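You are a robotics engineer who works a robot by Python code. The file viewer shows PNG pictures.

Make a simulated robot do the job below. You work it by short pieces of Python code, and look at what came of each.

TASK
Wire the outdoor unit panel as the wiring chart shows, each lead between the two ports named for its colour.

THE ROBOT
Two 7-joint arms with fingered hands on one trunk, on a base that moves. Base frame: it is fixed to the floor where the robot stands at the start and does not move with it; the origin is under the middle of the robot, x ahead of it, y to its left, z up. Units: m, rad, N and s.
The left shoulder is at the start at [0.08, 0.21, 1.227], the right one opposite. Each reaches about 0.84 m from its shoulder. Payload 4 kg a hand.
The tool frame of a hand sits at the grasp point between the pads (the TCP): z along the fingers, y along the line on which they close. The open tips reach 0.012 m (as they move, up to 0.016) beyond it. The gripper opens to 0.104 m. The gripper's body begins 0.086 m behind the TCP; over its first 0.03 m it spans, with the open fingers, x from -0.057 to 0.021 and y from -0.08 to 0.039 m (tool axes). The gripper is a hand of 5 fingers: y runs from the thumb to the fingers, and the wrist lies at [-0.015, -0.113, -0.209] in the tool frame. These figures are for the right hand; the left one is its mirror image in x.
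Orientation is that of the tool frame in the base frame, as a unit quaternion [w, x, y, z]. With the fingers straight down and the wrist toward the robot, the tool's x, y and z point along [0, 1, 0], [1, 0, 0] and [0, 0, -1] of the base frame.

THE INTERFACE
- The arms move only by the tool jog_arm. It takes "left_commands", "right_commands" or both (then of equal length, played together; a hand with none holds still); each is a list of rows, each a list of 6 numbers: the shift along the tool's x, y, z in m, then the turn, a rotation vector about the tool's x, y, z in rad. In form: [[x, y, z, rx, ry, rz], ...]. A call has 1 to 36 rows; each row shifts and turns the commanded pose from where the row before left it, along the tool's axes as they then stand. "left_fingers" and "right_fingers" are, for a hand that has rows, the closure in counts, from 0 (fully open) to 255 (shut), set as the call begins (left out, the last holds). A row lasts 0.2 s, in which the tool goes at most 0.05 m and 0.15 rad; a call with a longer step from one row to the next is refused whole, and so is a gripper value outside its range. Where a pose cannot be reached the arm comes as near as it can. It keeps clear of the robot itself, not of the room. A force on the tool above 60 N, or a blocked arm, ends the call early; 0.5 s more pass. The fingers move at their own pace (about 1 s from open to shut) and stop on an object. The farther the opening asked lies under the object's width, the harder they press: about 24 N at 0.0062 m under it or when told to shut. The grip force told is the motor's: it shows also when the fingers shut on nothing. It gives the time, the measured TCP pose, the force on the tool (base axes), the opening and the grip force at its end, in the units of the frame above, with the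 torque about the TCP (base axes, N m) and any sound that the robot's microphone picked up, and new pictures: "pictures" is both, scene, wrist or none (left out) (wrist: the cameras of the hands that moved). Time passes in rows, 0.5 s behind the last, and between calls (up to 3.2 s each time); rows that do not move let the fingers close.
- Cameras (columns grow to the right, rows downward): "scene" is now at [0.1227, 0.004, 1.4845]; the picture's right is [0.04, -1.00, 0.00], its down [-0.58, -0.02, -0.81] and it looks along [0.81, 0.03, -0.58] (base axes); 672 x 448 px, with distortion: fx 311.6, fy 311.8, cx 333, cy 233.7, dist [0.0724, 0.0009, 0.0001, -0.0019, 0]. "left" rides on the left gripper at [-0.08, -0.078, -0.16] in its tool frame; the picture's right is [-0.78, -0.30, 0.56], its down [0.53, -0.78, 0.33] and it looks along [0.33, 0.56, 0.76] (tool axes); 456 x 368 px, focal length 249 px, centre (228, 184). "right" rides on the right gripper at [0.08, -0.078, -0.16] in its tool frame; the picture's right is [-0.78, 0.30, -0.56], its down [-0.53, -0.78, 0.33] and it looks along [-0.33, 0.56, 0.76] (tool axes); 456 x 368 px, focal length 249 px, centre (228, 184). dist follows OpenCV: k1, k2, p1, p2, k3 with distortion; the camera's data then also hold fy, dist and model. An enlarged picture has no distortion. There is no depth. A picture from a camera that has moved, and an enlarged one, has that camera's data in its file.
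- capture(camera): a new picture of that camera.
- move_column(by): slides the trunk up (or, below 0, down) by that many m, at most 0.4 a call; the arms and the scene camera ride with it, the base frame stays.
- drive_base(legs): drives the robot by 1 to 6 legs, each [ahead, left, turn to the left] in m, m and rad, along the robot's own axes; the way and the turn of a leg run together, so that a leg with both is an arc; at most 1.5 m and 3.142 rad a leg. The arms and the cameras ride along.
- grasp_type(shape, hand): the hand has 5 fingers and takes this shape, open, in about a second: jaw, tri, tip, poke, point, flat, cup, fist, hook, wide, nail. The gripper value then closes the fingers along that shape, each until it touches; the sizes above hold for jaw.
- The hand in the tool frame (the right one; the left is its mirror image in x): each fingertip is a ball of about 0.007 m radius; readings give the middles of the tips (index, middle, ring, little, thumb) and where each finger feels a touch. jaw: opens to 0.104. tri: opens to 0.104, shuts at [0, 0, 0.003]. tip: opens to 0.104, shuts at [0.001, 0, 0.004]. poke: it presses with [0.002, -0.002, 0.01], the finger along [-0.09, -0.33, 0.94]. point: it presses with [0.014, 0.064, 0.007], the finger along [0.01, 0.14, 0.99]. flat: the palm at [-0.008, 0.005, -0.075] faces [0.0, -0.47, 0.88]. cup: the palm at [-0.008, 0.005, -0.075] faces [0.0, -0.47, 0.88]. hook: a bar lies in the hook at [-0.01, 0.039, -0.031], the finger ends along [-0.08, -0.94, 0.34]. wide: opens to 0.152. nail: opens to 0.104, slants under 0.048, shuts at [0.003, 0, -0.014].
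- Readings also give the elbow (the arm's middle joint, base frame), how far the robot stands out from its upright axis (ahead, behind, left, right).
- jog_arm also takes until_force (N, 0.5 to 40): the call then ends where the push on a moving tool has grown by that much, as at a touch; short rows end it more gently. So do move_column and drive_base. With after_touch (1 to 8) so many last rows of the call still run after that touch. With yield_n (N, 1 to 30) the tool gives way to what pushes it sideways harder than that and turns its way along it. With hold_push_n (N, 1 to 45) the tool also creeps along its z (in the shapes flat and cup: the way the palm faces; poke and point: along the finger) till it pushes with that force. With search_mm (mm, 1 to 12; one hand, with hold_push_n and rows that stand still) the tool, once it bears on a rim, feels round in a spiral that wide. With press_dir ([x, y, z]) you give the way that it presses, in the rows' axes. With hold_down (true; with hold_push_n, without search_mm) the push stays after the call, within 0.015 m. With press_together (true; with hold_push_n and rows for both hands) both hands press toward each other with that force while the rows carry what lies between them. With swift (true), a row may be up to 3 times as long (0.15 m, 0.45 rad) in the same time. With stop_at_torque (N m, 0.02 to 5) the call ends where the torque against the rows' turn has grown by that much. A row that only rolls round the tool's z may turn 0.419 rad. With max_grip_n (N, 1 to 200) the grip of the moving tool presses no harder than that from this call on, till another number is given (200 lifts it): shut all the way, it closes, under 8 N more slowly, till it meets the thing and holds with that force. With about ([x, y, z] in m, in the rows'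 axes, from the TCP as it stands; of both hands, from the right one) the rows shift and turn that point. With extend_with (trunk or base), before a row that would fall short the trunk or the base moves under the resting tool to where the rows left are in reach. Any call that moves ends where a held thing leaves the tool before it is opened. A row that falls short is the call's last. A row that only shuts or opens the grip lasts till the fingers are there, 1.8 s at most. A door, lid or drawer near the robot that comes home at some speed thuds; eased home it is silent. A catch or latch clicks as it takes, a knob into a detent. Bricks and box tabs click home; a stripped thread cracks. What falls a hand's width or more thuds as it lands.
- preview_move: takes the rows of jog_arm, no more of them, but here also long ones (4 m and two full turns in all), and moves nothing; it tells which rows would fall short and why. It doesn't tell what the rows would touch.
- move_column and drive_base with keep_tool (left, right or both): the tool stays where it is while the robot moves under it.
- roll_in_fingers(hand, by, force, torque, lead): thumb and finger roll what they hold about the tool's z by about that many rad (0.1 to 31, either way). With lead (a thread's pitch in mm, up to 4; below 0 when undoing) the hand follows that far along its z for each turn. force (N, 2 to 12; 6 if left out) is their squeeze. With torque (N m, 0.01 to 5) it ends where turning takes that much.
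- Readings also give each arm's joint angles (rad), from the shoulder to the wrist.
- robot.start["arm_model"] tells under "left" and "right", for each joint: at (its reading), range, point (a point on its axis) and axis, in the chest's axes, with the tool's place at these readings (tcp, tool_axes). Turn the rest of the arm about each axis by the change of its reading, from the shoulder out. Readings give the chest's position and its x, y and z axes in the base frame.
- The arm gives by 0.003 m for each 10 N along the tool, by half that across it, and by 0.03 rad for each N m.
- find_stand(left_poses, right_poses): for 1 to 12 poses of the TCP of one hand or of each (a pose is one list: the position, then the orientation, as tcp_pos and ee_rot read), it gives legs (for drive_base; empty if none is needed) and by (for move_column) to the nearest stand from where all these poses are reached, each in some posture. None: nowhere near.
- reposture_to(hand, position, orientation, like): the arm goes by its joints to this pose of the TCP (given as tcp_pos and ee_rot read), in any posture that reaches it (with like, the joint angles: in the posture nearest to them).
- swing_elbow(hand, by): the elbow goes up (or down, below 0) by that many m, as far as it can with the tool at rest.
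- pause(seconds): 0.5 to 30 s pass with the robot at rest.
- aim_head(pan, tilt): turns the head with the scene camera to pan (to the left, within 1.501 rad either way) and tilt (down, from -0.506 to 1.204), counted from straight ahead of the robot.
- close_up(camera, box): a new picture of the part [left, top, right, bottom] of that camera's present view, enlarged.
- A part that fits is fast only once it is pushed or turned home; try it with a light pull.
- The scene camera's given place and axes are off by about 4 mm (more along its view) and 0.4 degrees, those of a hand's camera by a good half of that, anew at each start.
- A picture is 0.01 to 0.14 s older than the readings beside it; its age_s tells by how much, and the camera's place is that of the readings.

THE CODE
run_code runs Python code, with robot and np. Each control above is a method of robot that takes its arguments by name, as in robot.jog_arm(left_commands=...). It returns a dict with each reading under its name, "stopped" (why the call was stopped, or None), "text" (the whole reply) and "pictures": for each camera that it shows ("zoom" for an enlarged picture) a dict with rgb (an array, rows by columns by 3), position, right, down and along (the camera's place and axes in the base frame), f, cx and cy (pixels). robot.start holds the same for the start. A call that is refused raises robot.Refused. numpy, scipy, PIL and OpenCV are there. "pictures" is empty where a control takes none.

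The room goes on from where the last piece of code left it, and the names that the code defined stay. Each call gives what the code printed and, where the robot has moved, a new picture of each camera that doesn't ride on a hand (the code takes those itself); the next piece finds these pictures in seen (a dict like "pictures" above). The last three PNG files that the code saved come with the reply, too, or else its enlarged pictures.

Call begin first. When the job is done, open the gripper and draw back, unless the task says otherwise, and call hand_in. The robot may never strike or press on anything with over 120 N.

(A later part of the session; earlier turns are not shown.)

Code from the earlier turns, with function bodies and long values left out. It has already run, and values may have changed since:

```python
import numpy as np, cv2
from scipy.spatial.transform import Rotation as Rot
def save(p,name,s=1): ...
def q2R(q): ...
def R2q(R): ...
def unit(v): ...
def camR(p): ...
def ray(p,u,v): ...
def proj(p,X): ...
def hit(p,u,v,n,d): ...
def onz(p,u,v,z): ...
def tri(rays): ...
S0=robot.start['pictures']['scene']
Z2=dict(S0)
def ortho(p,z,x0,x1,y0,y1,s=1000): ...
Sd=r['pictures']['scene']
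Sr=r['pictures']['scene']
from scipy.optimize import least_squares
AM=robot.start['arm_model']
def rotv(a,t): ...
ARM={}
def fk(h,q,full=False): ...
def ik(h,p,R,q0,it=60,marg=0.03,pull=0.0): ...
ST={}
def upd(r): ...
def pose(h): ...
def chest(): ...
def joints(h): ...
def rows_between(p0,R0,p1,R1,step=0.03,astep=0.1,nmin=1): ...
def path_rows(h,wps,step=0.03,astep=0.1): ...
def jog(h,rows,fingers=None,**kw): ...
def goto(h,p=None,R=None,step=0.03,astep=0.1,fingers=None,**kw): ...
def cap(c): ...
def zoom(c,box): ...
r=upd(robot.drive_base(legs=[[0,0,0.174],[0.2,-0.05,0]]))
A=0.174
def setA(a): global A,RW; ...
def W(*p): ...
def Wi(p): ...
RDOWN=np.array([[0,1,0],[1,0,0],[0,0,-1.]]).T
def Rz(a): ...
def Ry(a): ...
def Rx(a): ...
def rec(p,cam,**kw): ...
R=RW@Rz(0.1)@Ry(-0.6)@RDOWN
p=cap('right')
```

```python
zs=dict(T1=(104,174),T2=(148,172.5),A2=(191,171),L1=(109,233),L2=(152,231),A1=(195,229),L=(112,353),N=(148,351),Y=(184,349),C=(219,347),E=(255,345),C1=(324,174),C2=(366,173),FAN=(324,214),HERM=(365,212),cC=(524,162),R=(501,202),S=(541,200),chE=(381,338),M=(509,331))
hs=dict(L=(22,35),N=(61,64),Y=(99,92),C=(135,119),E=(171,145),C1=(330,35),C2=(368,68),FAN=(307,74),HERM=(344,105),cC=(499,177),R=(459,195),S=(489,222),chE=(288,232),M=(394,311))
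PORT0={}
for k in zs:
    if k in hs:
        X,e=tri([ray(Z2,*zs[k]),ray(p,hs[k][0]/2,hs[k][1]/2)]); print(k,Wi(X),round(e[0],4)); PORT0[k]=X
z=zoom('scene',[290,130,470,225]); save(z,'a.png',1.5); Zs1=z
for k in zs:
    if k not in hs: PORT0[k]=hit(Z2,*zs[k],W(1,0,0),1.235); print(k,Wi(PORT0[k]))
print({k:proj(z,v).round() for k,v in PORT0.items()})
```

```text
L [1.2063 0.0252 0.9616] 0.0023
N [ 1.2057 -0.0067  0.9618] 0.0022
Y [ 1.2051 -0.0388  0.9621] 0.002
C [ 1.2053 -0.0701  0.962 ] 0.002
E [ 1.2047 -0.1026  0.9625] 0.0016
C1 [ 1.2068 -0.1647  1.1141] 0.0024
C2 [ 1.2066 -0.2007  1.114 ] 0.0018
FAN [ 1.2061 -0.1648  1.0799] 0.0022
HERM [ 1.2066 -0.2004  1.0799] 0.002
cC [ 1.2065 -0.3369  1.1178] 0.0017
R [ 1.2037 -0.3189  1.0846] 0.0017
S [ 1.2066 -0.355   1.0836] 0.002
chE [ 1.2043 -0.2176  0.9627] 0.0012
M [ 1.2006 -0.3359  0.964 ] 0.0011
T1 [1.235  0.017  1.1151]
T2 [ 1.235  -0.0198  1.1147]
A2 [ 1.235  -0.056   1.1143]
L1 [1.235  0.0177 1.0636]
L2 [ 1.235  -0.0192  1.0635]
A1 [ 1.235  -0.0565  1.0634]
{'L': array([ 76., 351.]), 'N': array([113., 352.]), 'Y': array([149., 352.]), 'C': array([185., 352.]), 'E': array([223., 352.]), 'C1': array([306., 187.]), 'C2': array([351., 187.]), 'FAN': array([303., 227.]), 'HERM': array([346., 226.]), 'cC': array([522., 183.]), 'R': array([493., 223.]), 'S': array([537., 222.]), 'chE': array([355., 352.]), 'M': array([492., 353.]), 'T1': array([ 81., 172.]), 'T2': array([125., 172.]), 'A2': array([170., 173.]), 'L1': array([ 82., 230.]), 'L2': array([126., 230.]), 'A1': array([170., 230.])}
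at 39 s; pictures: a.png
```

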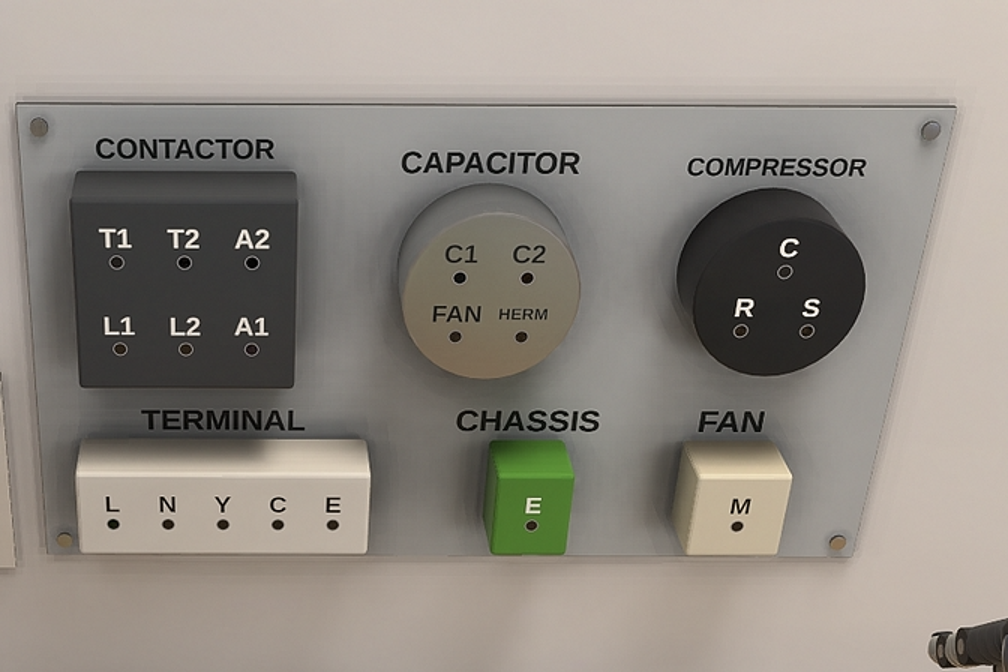

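```python
for k in ['T1','T2','A2','L1','L2','A1']: PORT0[k]=hit(Z2,*zs[k],W(1,0,0),1.207)
def projN(p,P):
    c=(P-p['position'])@camR(p); x=c[...,0]/c[...,2]; y=c[...,1]/c[...,2]
    if p.get('dist') is not None:
        k1,k2,p1,p2,k3=p['dist']; r2=x*x+y*y; d=1+k1*r2+k2*r2*r2
        x,y=x*d+2*p1*x*y+p2*(r2+2*x*x), y*d+p1*(r2+2*y*y)+2*p2*x*y
    return np.stack([p['f']*x+p['cx'],p.get('fy',p['f'])*y+p['cy']],-1)
def patch(p,X,ex,ey,half,res):
    n=int(round(2*half/res))+1; g=(np.arange(n)-(n-1)/2)*res
    P=X+g[None,:,None]*ex+g[:,None,None]*ey
    uv=(projN(p,P)-PIXOFF).astype(np.float32)
    return cv2.remap(np.array(p['rgb']).astype(np.uint8),uv[...,0],uv[...,1],cv2.INTER_CUBIC)
PIXOFF=0.5
GROUPS=[['T1','T2','A2','L1','L2','A1'],['L','N','Y','C','E'],['C1','C2','FAN','HERM','chE'],['cC','R','S','M']]
def shoot_ports(cam,groups=GROUPS,PP=None):
    PP=PP or PORT0
    base=cap(cam); H,Wd=base['rgb'].shape[:2]; out=[]
    for g in groups:
        uv=np.array([proj(base,PP[k]) for k in g]); ok=(uv[:,0]>6)&(uv[:,0]<Wd-6)&(uv[:,1]>6)&(uv[:,1]<H-6)
        if not ok.any(): continue
        u=uv[ok]; b=[max(0,u[:,0].min()-12),max(0,u[:,1].min()-12),min(Wd,u[:,0].max()+12),min(H,u[:,1].max()+12)]
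        out.append(rec(zoom(cam,b),cam,keys=[k for k,o in zip(g,ok) if o]))
    return base,out
allv=[];bases=[]
b,o=shoot_ports('scene'); allv.append(o)
for (pp,yaw,pit,roll) in [((0.92,-0.36,1.06),0.45,0.75,0),((0.92,-0.2,1.06),0.2,0.75,0),((0.9,-0.08,1.08),0.1,0.7,0.3),((0.88,-0.1,1.2),0.1,0.45,-0.3),((0.9,-0.3,1.2),0.4,0.4,0),((0.93,-0.42,1.0),0.7,0.9,0.4),((0.93,-0.25,0.98),0.3,0.95,-0.4)]:
    R=RW@Rz(yaw)@Rx(roll)@Ry(-pit)@RDOWN
    goto('right',W(pp),R); upd(robot.pause(seconds=0.5))
    b,o=shoot_ports('right'); allv.append(o); bases.append(b['rgb'])
save(np.concatenate([np.concatenate(bases[:4],1),np.concatenate(bases[4:]+[bases[0]*0],1)],0),'a.png')
rows=[]
for o in allv:
    row=[]
    for k in zs:
        v=[v for v in o if k in v['keys']]
        row.append(patch(v[0],PORT0[k],W(0,-1,0),W(0,0,-1),0.009,0.0003) if v else np.zeros((61,61,3),np.uint8))
    rows.append(np.concatenate(row,1))
save(np.concatenate(rows,0),'b.png')
```

```text
off target right 0.0241 0.072
off target right 0.0067 0.009
at 59 s; pictures: scene, a.png, b.png
```

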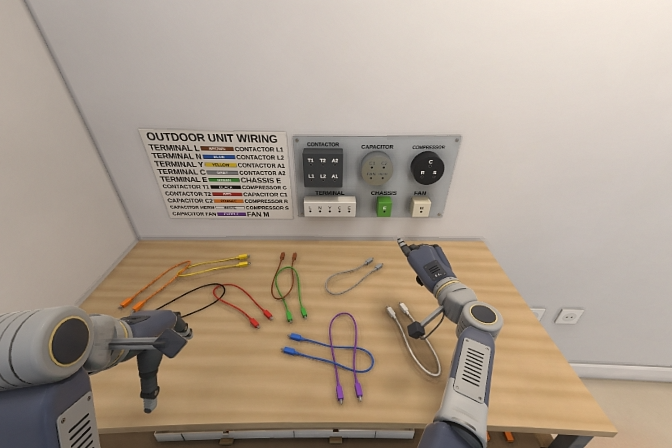

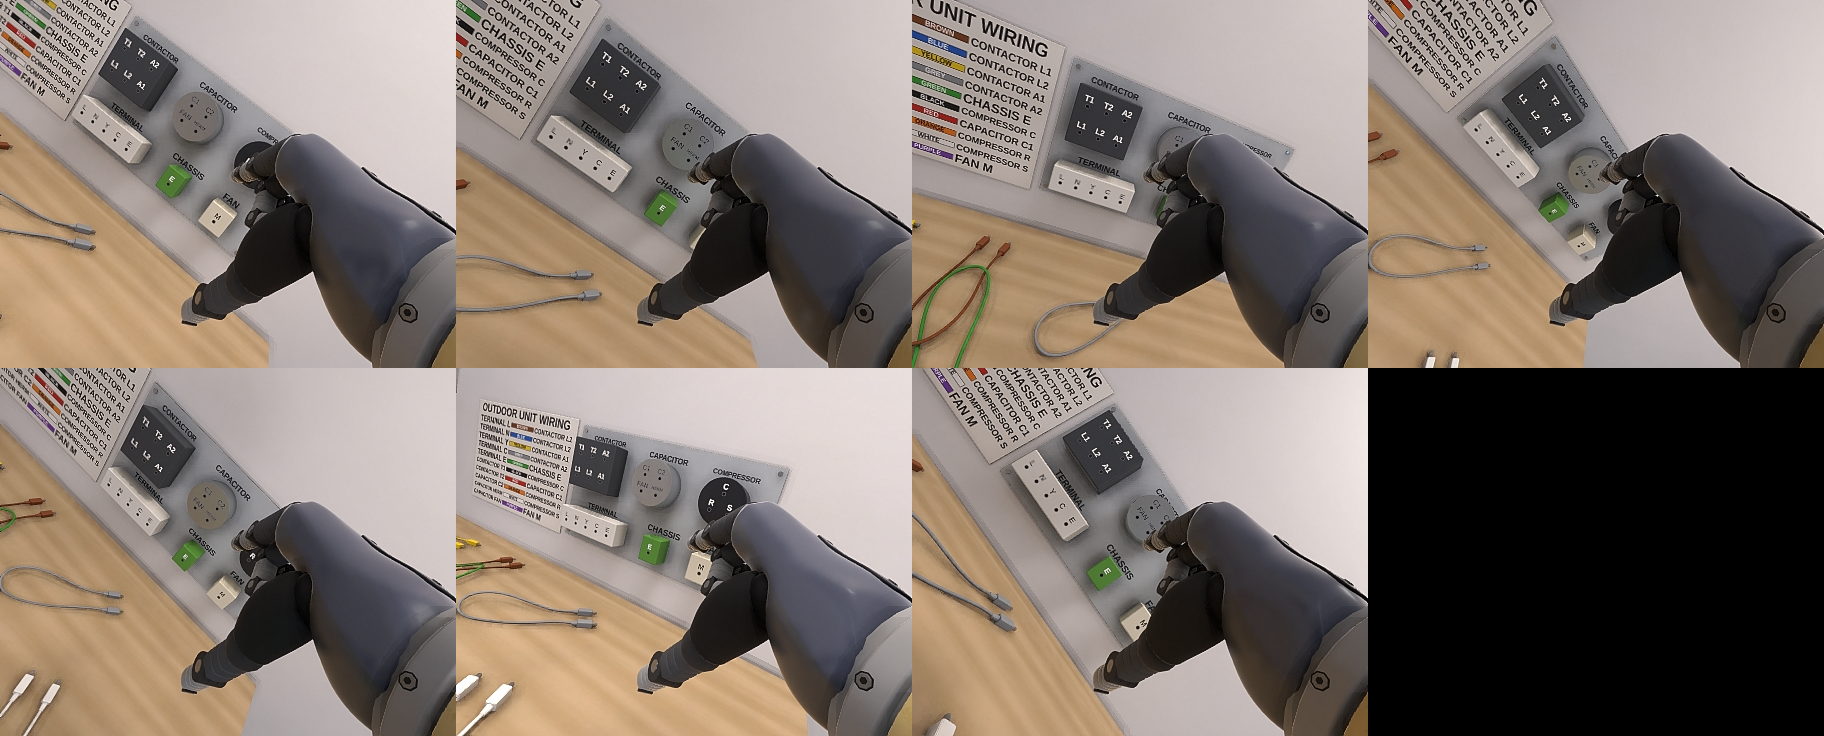

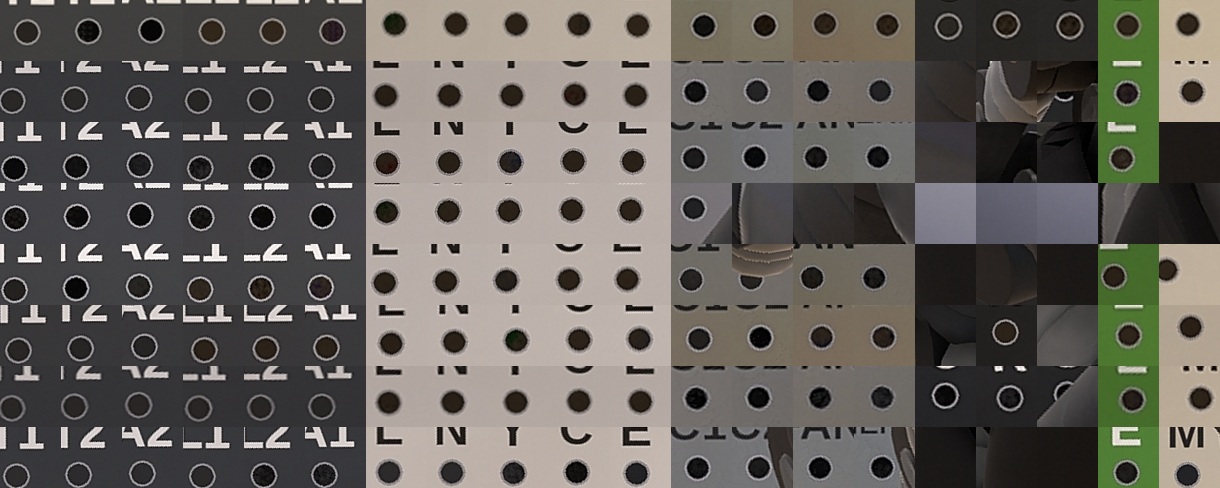

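```python
for (pp,yaw,pit,roll) in [((0.92,-0.3,1.02),-0.1,0.75,0),((0.88,-0.45,1.15),0.15,0.45,0.3),((0.88,-0.25,1.15),-0.3,0.5,-0.3),((0.9,-0.5,1.0),0.35,0.8,-0.2)]:
    R=RW@Rz(yaw)@Rx(roll)@Ry(-pit)@RDOWN
    goto('right',W(pp),R); upd(robot.pause(seconds=0.5))
    b,o=shoot_ports('right'); allv.append(o)
def find_hole(p,X,half=0.011,res=0.0002):
    ex,ey=W(0,-1,0),W(0,0,-1)
    im=patch(p,X,ex,ey,half,res).astype(np.float32).mean(2)
    k=int(0.0042/res); g=np.arange(-k,k+1)*res; rr=np.hypot(g[None],g[:,None])
    T=np.exp(-((rr-0.00365)/0.0004)**2)-np.exp(-((rr-0.0027)/0.0004)**2)*(0.00365/0.0027)
    T=(T-T.mean()*0).astype(np.float32)
    c=cv2.filter2D(im,-1,T)[k:-k,k:-k]/np.abs(T).sum()*2
    i,j=np.unravel_index(c.argmax(),c.shape)
    if not(0<i<c.shape[0]-1 and 0<j<c.shape[1]-1): return None
    di=0.5*(c[i-1,j]-c[i+1,j])/(c[i-1,j]-2*c[i,j]+c[i+1,j]); dj=0.5*(c[i,j-1]-c[i,j+1])/(c[i,j-1]-2*c[i,j]+c[i,j+1])
    m=(im.shape[0]-1)/2; ci,cj=i+k+di,j+k+dj
    th=np.linspace(0,2*np.pi,12,endpoint=False)
    f=lambda r: cv2.remap(cv2.GaussianBlur(im,(0,0),1.2),(cj+r/res*np.cos(th))[None].astype(np.float32),(ci+r/res*np.sin(th))[None].astype(np.float32),cv2.INTER_LINEAR)[0]
    q=float((f(0.00365)-f(0.0025)).min())
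    return X+ex*(cj-m)*res+ey*(ci-m)*res,float(c[i,j]),q
obs=[]
for vi,o in enumerate(allv):
    for v in o:
        for k in v['keys']:
            f=find_hole(v,PORT0[k])
            if f and f[2]>12: obs.append((vi,v,k,proj(v,f[0])))
print(len(obs),{k:sum(o[2]==k for o in obs) for k in zs})
keys=list(zs)
def fixcam(v,c):
    d=dict(v); Rc=camR(v); R2=Rc@Rot.from_rotvec(c[3:]).as_matrix()
    d['position']=v['position']+Rc@c[:3]; d['right'],d['down'],d['along']=R2.T; return d
nv=len(allv)
def res(x):
    P=x[:60].reshape(20,3); cr=x[60:66]; cs=x[66:72]; pv=x[72:].reshape(nv,6); out=[]
    for vi,v,k,uv in obs:
        c=(cs if v['cam']=='scene' else cr)+pv[vi]
        out.append((proj(fixcam(v,c),P[keys.index(k)])-uv)/v['f']/0.0004)
    return np.r_[np.concatenate(out),cr[:3]/0.003,cr[3:]/0.005,cs[:3]/0.005,cs[3:]/0.007,(pv[:,:3]/0.0004).ravel(),(pv[:,3:]/0.001).ravel()]
x0=np.r_[np.array([PORT0[k] for k in keys]).ravel(),np.zeros(12+6*nv)]
sol=least_squares(res,x0,loss='soft_l1',x_scale=0.001)
x=sol.x; PORT={k:x[3*i:3*i+3] for i,k in enumerate(keys)}
for k in keys: print(k,Wi(PORT[k]))
CAL={'right':x[60:66],'scene':x[66:72],'left':np.zeros(6)}; print(CAL); print(x[72:].reshape(nv,6)*1000); rr=res(x)[:2*len(obs)]; print(rr.std(),np.abs(rr).max())
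```

```text
190 {'T1': 9, 'T2': 9, 'A2': 9, 'L1': 9, 'L2': 9, 'A1': 9, 'L': 10, 'N': 10, 'Y': 10, 'C': 12, 'E': 12, 'C1': 12, 'C2': 10, 'FAN': 11, 'HERM': 11, 'cC': 6, 'R': 7, 'S': 5, 'chE': 11, 'M': 9}
T1 [1.2075 0.0177 1.1213]
T2 [ 1.2077 -0.0183  1.1213]
A2 [ 1.2079 -0.0543  1.1213]
L1 [1.2077 0.0177 1.0712]
L2 [ 1.2079 -0.0183  1.0712]
A1 [ 1.208  -0.0543  1.0712]
L [1.208  0.0257 0.9601]
N [ 1.2081 -0.0063  0.9601]
Y [ 1.2082 -0.0383  0.9601]
C [ 1.2084 -0.0703  0.9601]
E [ 1.2085 -0.1024  0.9601]
C1 [ 1.2085 -0.1654  1.1133]
C2 [ 1.2087 -0.2015  1.1133]
FAN [ 1.2086 -0.1654  1.0792]
HERM [ 1.2088 -0.2015  1.0792]
cC [ 1.2094 -0.3386  1.1173]
R [ 1.2094 -0.3206  1.0833]
S [ 1.2095 -0.3566  1.0833]
chE [ 1.2091 -0.2185  0.9601]
M [ 1.2097 -0.3387  0.9601]
{'right': array([ 0.0012,  0.0011,  0.001 , -0.0007,  0.0013,  0.0035]), 'scene': array([ 0.0001,  0.0041,  0.0003,  0.0023,  0.0005, -0.0046]), 'left': array([0., 0., 0., 0., 0., 0.])}
[[ 0.0006  0.0203  0.0019  0.044   0.0097 -0.0786]
 [-0.2605  0.393   0.2093 -0.8845 -0.0143 -0.9885]
 [ 0.2699 -0.2347  0.0714  0.6819  0.9897  1.276 ]
 [-0.1396  0.3926  0.7203 -1.2044 -0.2384 -0.1331]
 [ 0.297   0.1356 -0.33   -0.6048  1.076  -0.5829]
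 [-0.1607 -0.11   -0.5414  1.2962 -0.4174 -0.292 ]
 [ 0.0844 -0.1544 -0.3601  0.1727 -0.1462  0.8827]
 [ 0.1869 -0.7378  0.9671  0.6504  1.0657 -0.2524]
 [-0.0169  0.4853 -0.5948 -0.4911 -0.9791 -0.3861]
 [-0.1091 -0.2298  0.5896 -0.1058 -0.0208  0.3   ]
 [-0.2754 -0.3185  0.2465  0.352  -0.1586  0.3532]
 [ 0.1663  0.3728 -0.5514  0.0646 -0.5192  0.2791]]
0.17560764232648976 0.7455550544452718
at 74 s; pictures: scene, 112_zoom.png, 113_zoom.png, 114_zoom.png
```

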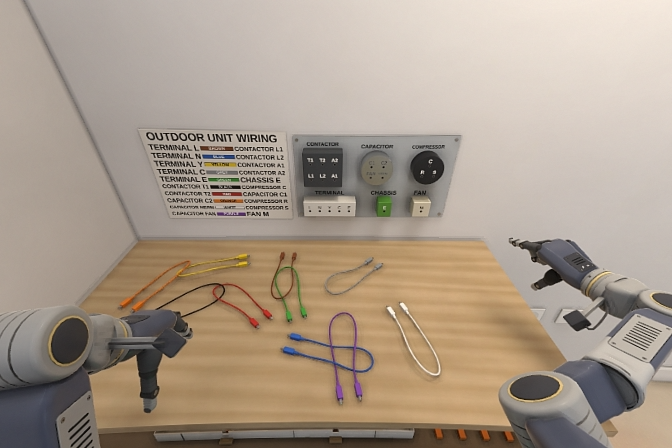

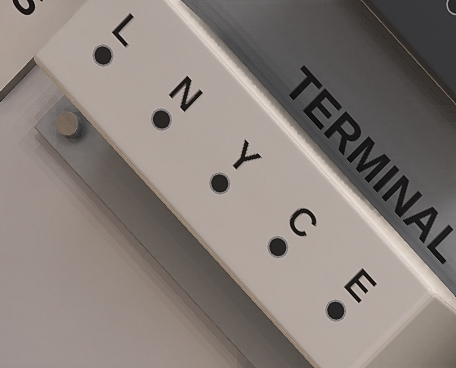

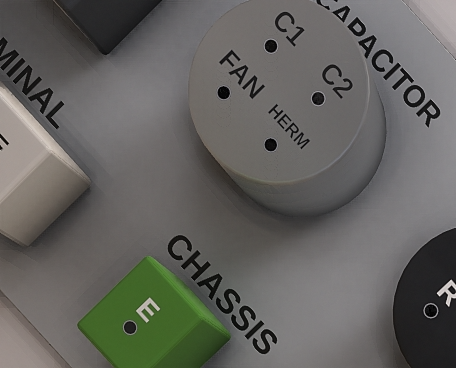

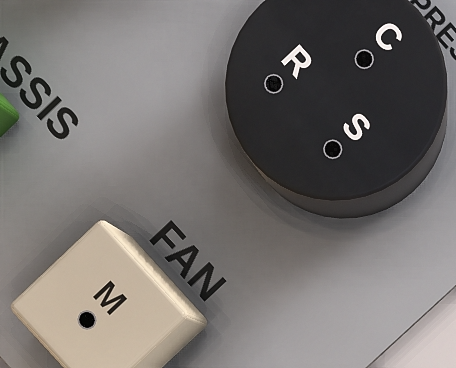

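```python
setA(0.1789)
import pickle
pickle.dump((PORT,CAL),open('port.pkl','wb'))
print({k:Wi(v).round(4).tolist() for k,v in PORT.items()})
def czoom(c,box): return fixcam(rec(zoom(c,box),c),CAL[c])
def ccap(c): return fixcam(rec(cap(c),c),CAL[c])
za=czoom('scene',[115,245,255,335]); save(za,'a.png',1.5)
zb=czoom('scene',[200,245,320,335]); save(zb,'b.png',1.5)
zc=czoom('scene',[275,295,445,410]); save(zc,'c.png',1.5)
```

```text
{'T1': [1.2076, 0.0118, 1.1213], 'T2': [1.2076, -0.0242, 1.1213], 'A2': [1.2076, -0.0602, 1.1213], 'L1': [1.2078, 0.0118, 1.0712], 'L2': [1.2077, -0.0242, 1.0712], 'A1': [1.2077, -0.0602, 1.0712], 'L': [1.2081, 0.0198, 0.9601], 'N': [1.2081, -0.0122, 0.9601], 'Y': [1.208, -0.0442, 0.9601], 'C': [1.208, -0.0763, 0.9601], 'E': [1.208, -0.1083, 0.9601], 'C1': [1.2077, -0.1714, 1.1133], 'C2': [1.2077, -0.2074, 1.1133], 'FAN': [1.2077, -0.1714, 1.0792], 'HERM': [1.2078, -0.2074, 1.0792], 'cC': [1.2077, -0.3445, 1.1173], 'R': [1.2078, -0.3265, 1.0833], 'S': [1.2078, -0.3626, 1.0833], 'chE': [1.2081, -0.2244, 0.9601], 'M': [1.208, -0.3446, 0.9601]}
at 77 s; pictures: a.png, b.png, c.png
```

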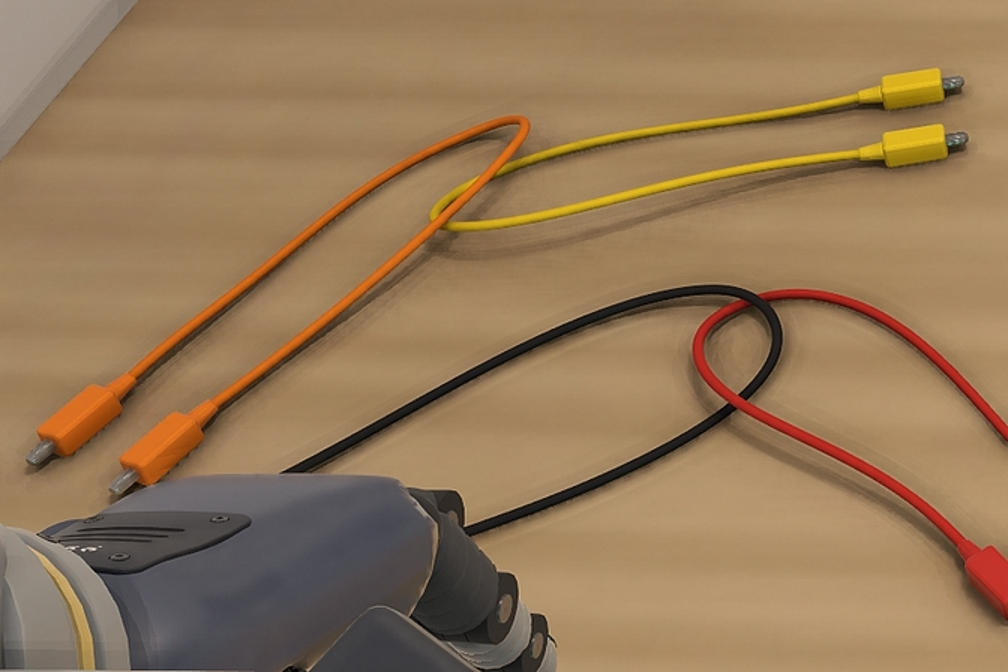

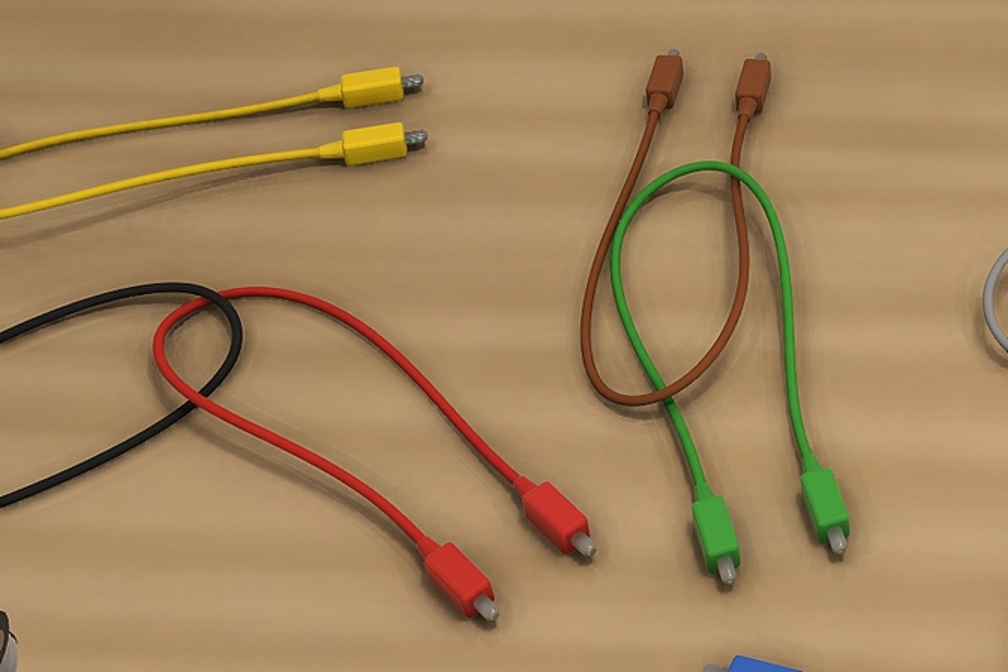

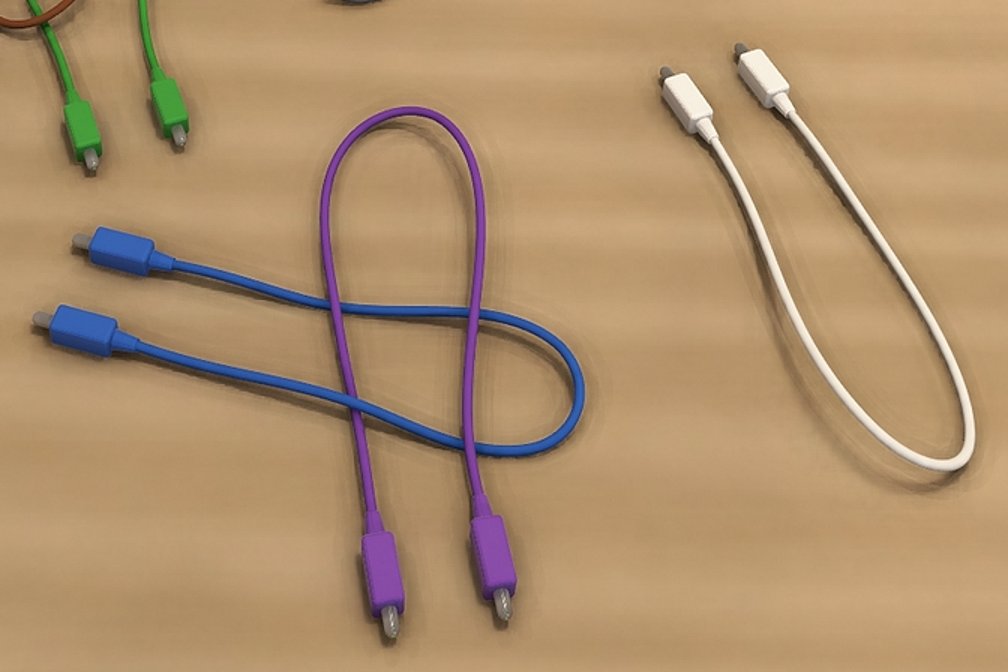

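```python
ZT=0.825
w1=onz(zc,688/1.5,102/1.5,0.833); w2=onz(zc,763/1.5,77/1.5,0.833); print(Wi(w1),Wi(w2))
def Rgrasp(yaw,th,h='right',roll=0):
    # pin direction yaw (bench frame), th: tilt of fingers toward the pin
    d=np.array([1,0,0.]); x=np.array([np.cos(th),0,np.sin(th)]); z=np.array([np.sin(th),0,-np.cos(th)])
    if h=='left': x=-x
    return RW@Rz(yaw)@Rx(roll)@np.stack([x,np.cross(z,x),z],1)
pv=[]
for pp,R in [(W(0.86,-0.24,0.93),RW@Rz(0.0)@RDOWN),(w1+W(-0.03,-0.02,0.09),Rgrasp(0.6,0.5))]:
    goto('right',pp,R); print(joints('right'))
    b=ccap('right'); uv=proj(b,(w1+w2)/2); z=czoom('right',[uv[0]-45,uv[1]-36,uv[0]+45,uv[1]+36]); pv.append(z)
    save(np.concatenate([b['rgb'],z['rgb']],1),f'v{len(pv)}.png',2)
```

```text
[ 0.8941 -0.2111  0.833 ] [ 0.909  -0.2477  0.833 ]
[-0.447  0.932  0.824  1.203 -0.438 -1.258 -0.363]
[-0.738  0.867  1.054  1.316 -0.84  -0.984  0.867]
at 85 s; pictures: scene, v1.png, v2.png
```

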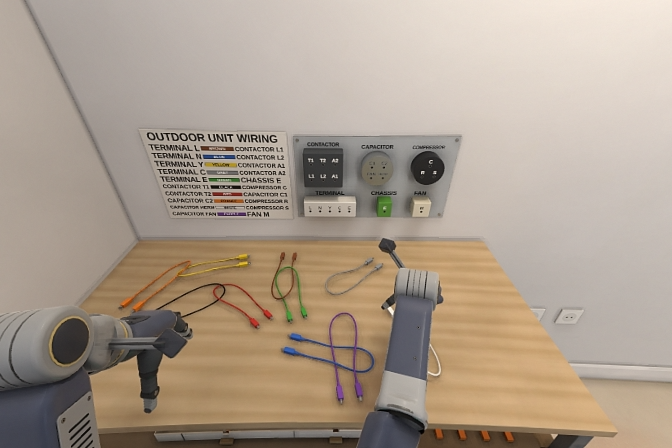

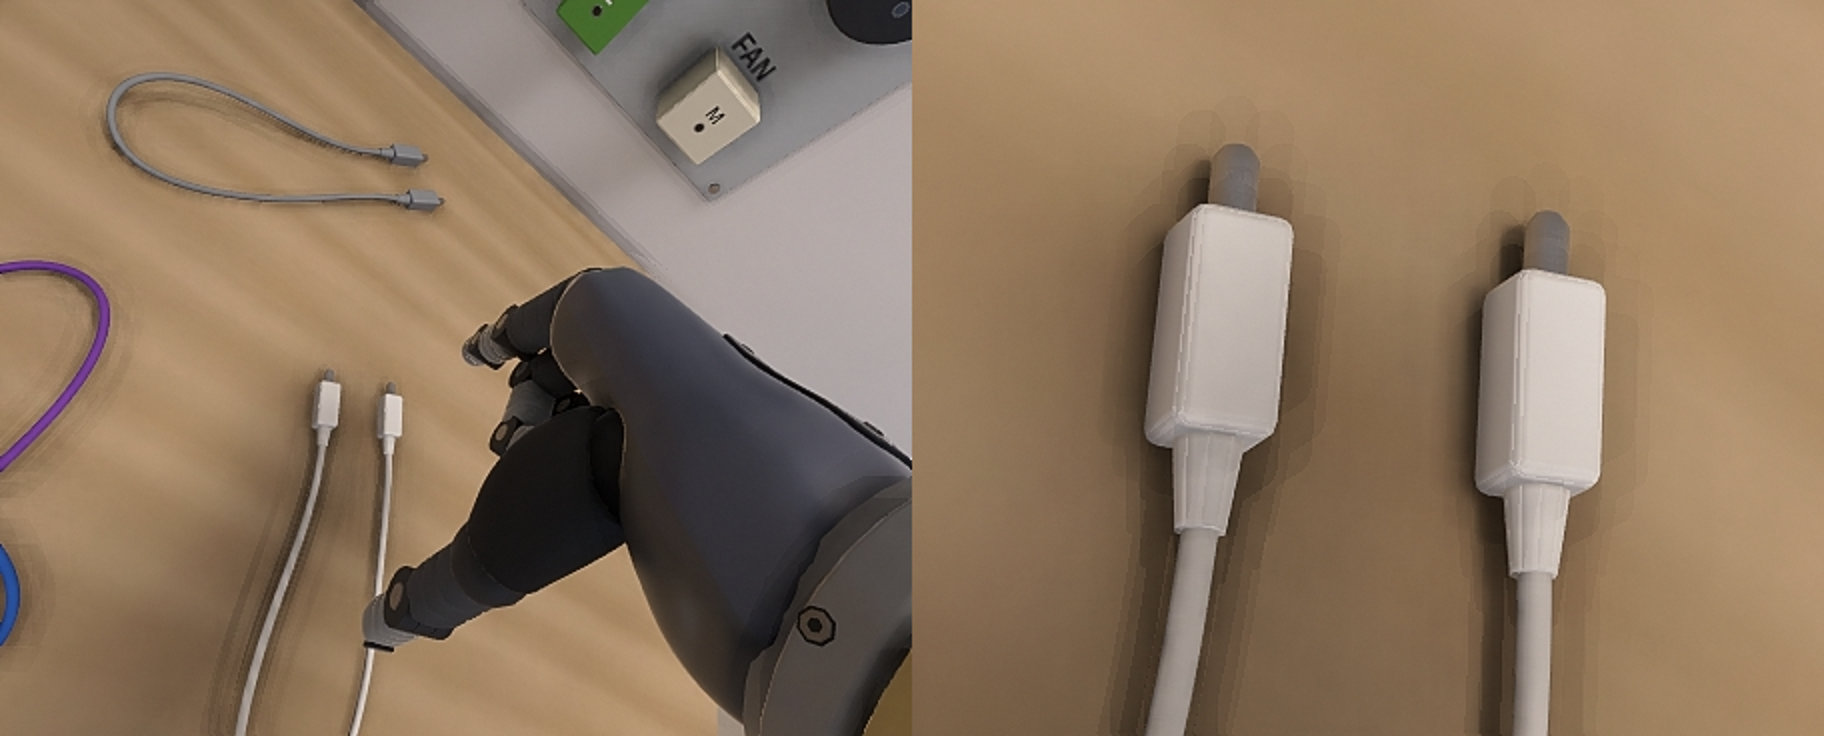

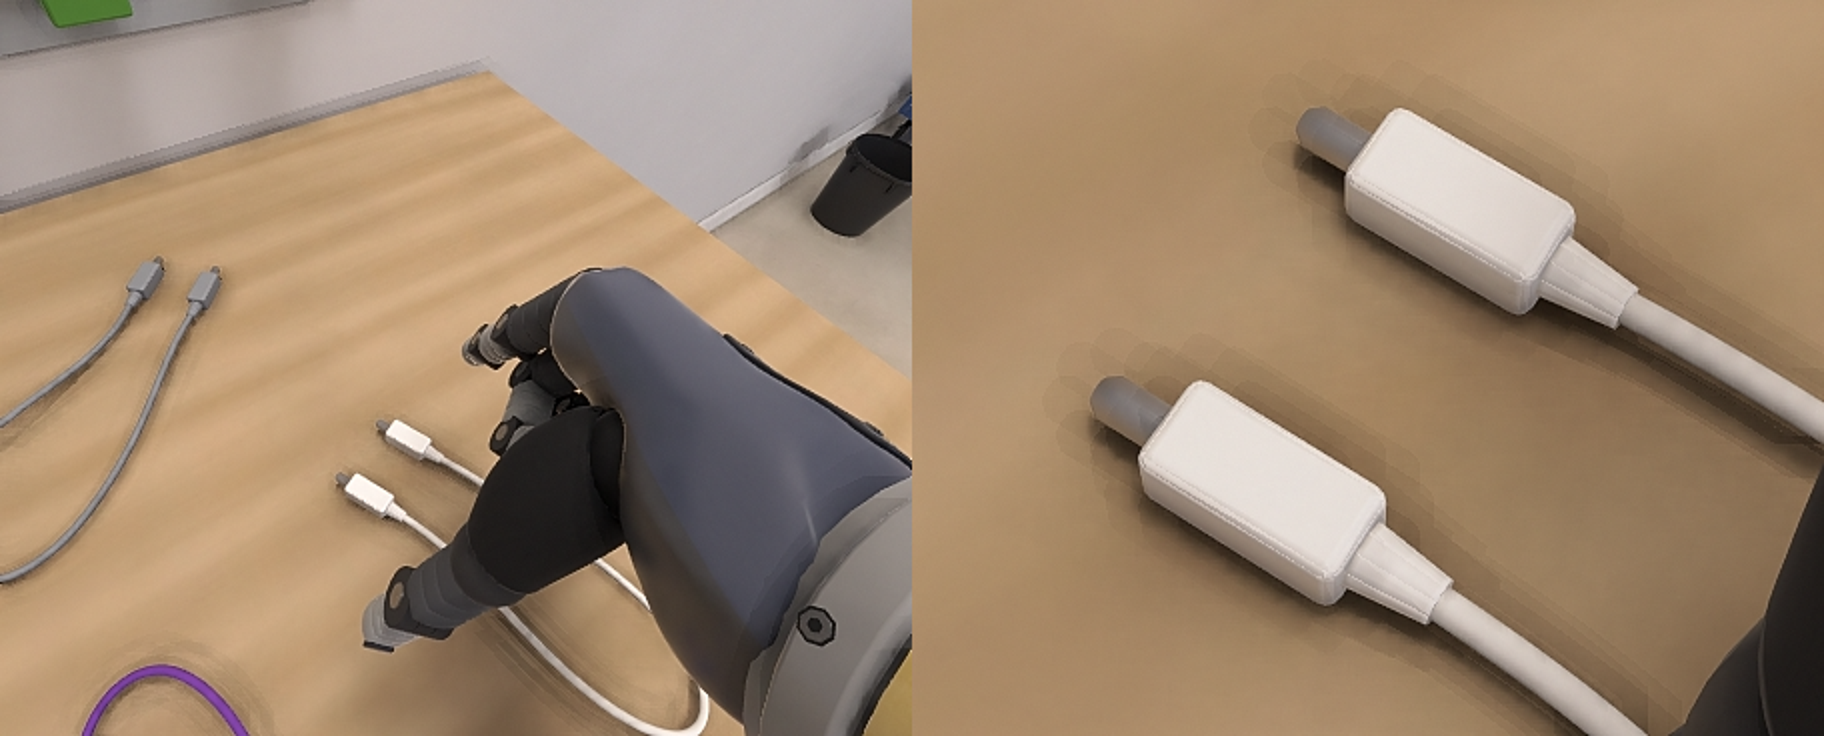

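```python
def t2(a,b): 
    X,e=tri([ray(pv[0],(a[0]-912)/2,a[1]/2),ray(pv[1],(b[0]-912)/2,b[1]/2)]); return Wi(X),round(e[0],4)
P={}
for n,a,b in [('pinc',(1235,168),(1114,401)),('FL',(1199,205),(1140,456)),('FR',(1294,224),(1199,379)),('RL',(1177,418),(1328,575)),('RR',(1279,422),(1387,496)),('RLb',(1145,440),(1328,605)),('relief',(1199,531),(1440,603)),('pinc2',(1547,232),(1319,129)),('relief2',(1535,574),(1628,308))]:
    P[n],e=t2(a,b); print(n,P[n],e)
d=unit(P['pinc']-P['relief']); print(d)
for n in P: print(n,(P[n]-P['pinc'])@d,(P[n]-P['pinc'])@np.cross([0,0,1],d))
print('pin dia',48/2/pv[0]['f']*np.linalg.norm(W(P['pinc'])-pv[0]['position']),'cable',35/2/pv[0]['f']*np.linalg.norm(W(P['relief'])-pv[0]['position']))
```

```text
pinc [ 0.9156 -0.2057  0.8302] 0.0003
FL [ 0.9071 -0.2039  0.8344] 0.0001
FR [ 0.9097 -0.2133  0.8375] 0.0003
RL [ 0.8847 -0.2129  0.8339] 0.0002
RR [ 0.8845 -0.22    0.8469] 0.0001
RLb [ 0.8842 -0.2125  0.8254] 0.0002
relief [ 0.8755 -0.2208  0.8327] 0.0002
pinc2 [ 0.93   -0.2422  0.831 ] 0.0001
relief2 [ 0.8898 -0.257   0.8341] 0.0001
[ 0.9342  0.3519 -0.059 ]
pinc 0.0 0.0
FL -0.007475758938572956 0.004715437322055343
FR -0.008569573297738227 -0.004971784244296761
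RL -0.03157042370452809 0.00420358612187309
RR -0.03500322406777011 -0.0023782885807395833
RLb -0.03140896361593915 0.004714056860717857
relief -0.042876067665409356 1.5380095882440638e-18
pinc2 0.0006225717100015891 -0.03915874718524916
relief2 -0.04232866123986841 -0.03882775617741169
pin dia 0.005619857347352096 cable 0.003876925053253779
at 85 s; pictures: none, as the robot has not moved
```

```python
goto('right',W(0.75,-0.12,1.05),RW@Ry(-0.5)@RDOWN,fingers=195)
ims=[]
for R in [RW@Ry(-0.65)@RDOWN, RW@Rz(0.9)@Ry(-0.3)@RDOWN]:
    goto('right',W(0.75,-0.08,1.1),R); 
    b=ccap('scene'); tp,tR=pose('right'); uv=proj(b,tp+tR@[0,0,-0.05]); z=czoom('scene',[uv[0]-75,uv[1]-50,uv[0]+75,uv[1]+50])
    print(tR.T@unit(tp-b['position']))
    im=np.array(z['rgb']).copy()
    for ax,col in zip(np.eye(3),[(255,0,0),(0,255,0),(0,0,255)]):
        cv2.line(im,tuple(proj(z,tp).astype(int)),tuple(proj(z,tp+tR@ax*0.03).astype(int)),col,1)
    ims.append(im)
save(np.concatenate(ims,1),'a.png',1.3); print(ST['right_gripper_width'],ST['right_fingertips'])
```

```text
[-0.0486  0.1935  0.9799]
[-0.6177  0.2054  0.7591]
0.0221 [[-0.0003, 0.0195, 0.0037], [-0.0088, -0.0033, -0.0473], [-0.0249, -0.0081, -0.0547], [-0.0375, -0.0073, -0.0617], [0.0002, -0.0194, 0.0036]]
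at 93 s; pictures: scene, a.png
```

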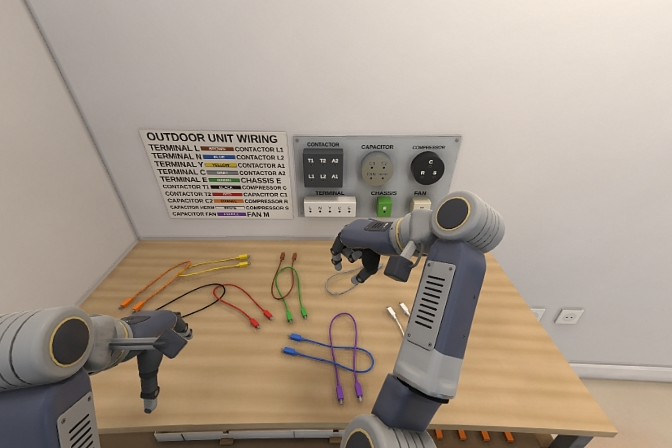

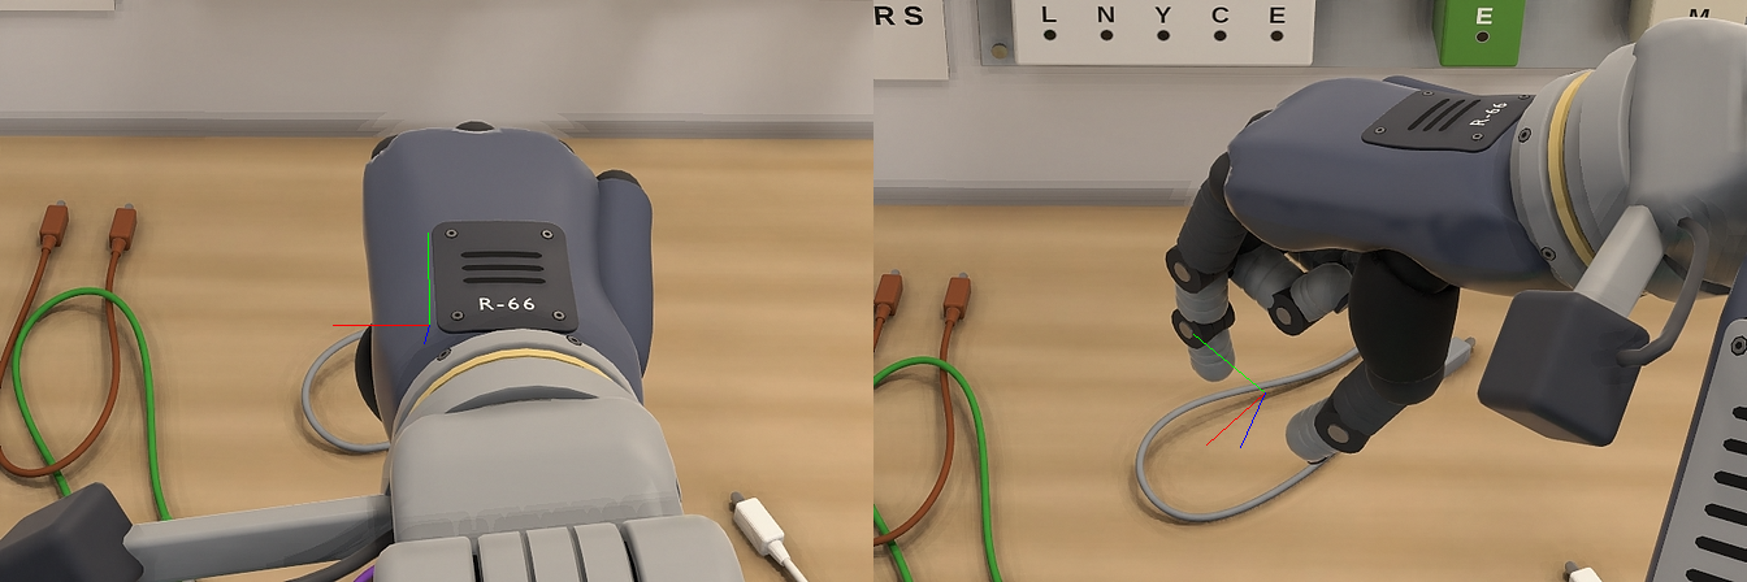

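```python
tgt=W(0.66,0.02,1.17)
v=unit(tgt-ccap('scene')['position'])
ims=[]
for k in [0.0,0.9]:
    y=-v; z=unit(W(0.2,1,0)-(W(0.2,1,0)@y)*y); x=np.cross(y,z); R=np.stack([x,y,z],1)@Rz(k)
    goto('right',tgt,R); print(joints('right'))
    b=ccap('scene'); tp,tR=pose('right'); uv=proj(b,tp+tR@[0,0,-0.04]); z=czoom('scene',[uv[0]-66,uv[1]-44,uv[0]+66,uv[1]+44])
    print(tR.T@unit(tp-b['position']))
    im=np.array(z['rgb']).copy()
    for ax,col in zip(np.eye(3),[(255,0,0),(0,255,0),(0,0,255)]):
        cv2.line(im,tuple(proj(z,tp).astype(int)),tuple(proj(z,tp+tR@ax*0.03).astype(int)),col,1)
    if k==0:
      for th in [0.52,0.785,1.05]:
        dd=np.array([np.cos(th),0,np.sin(th)]); dn=np.array([-np.sin(th),0,np.cos(th)]); c=np.array([0,0.02,0.0035])+dn*0.0075
        cv2.line(im,tuple(proj(z,tp+tR@(c+dd*0.02)).astype(int)),tuple(proj(z,tp+tR@(c-dd*0.12)).astype(int)),(255,255,0),1)
    ims.append(im)
save(np.concatenate(ims,1),'a.png',1.3)
```

```text
[-0.428  0.799  0.494  0.977  1.95  -1.936 -2.166]
[-0.0075 -1.     -0.0015]
[-0.607  0.473  0.524  1.307  2.18  -1.354 -1.468]
[-0.7832 -0.6217  0.007 ]
at 100 s; pictures: scene, a.png
```

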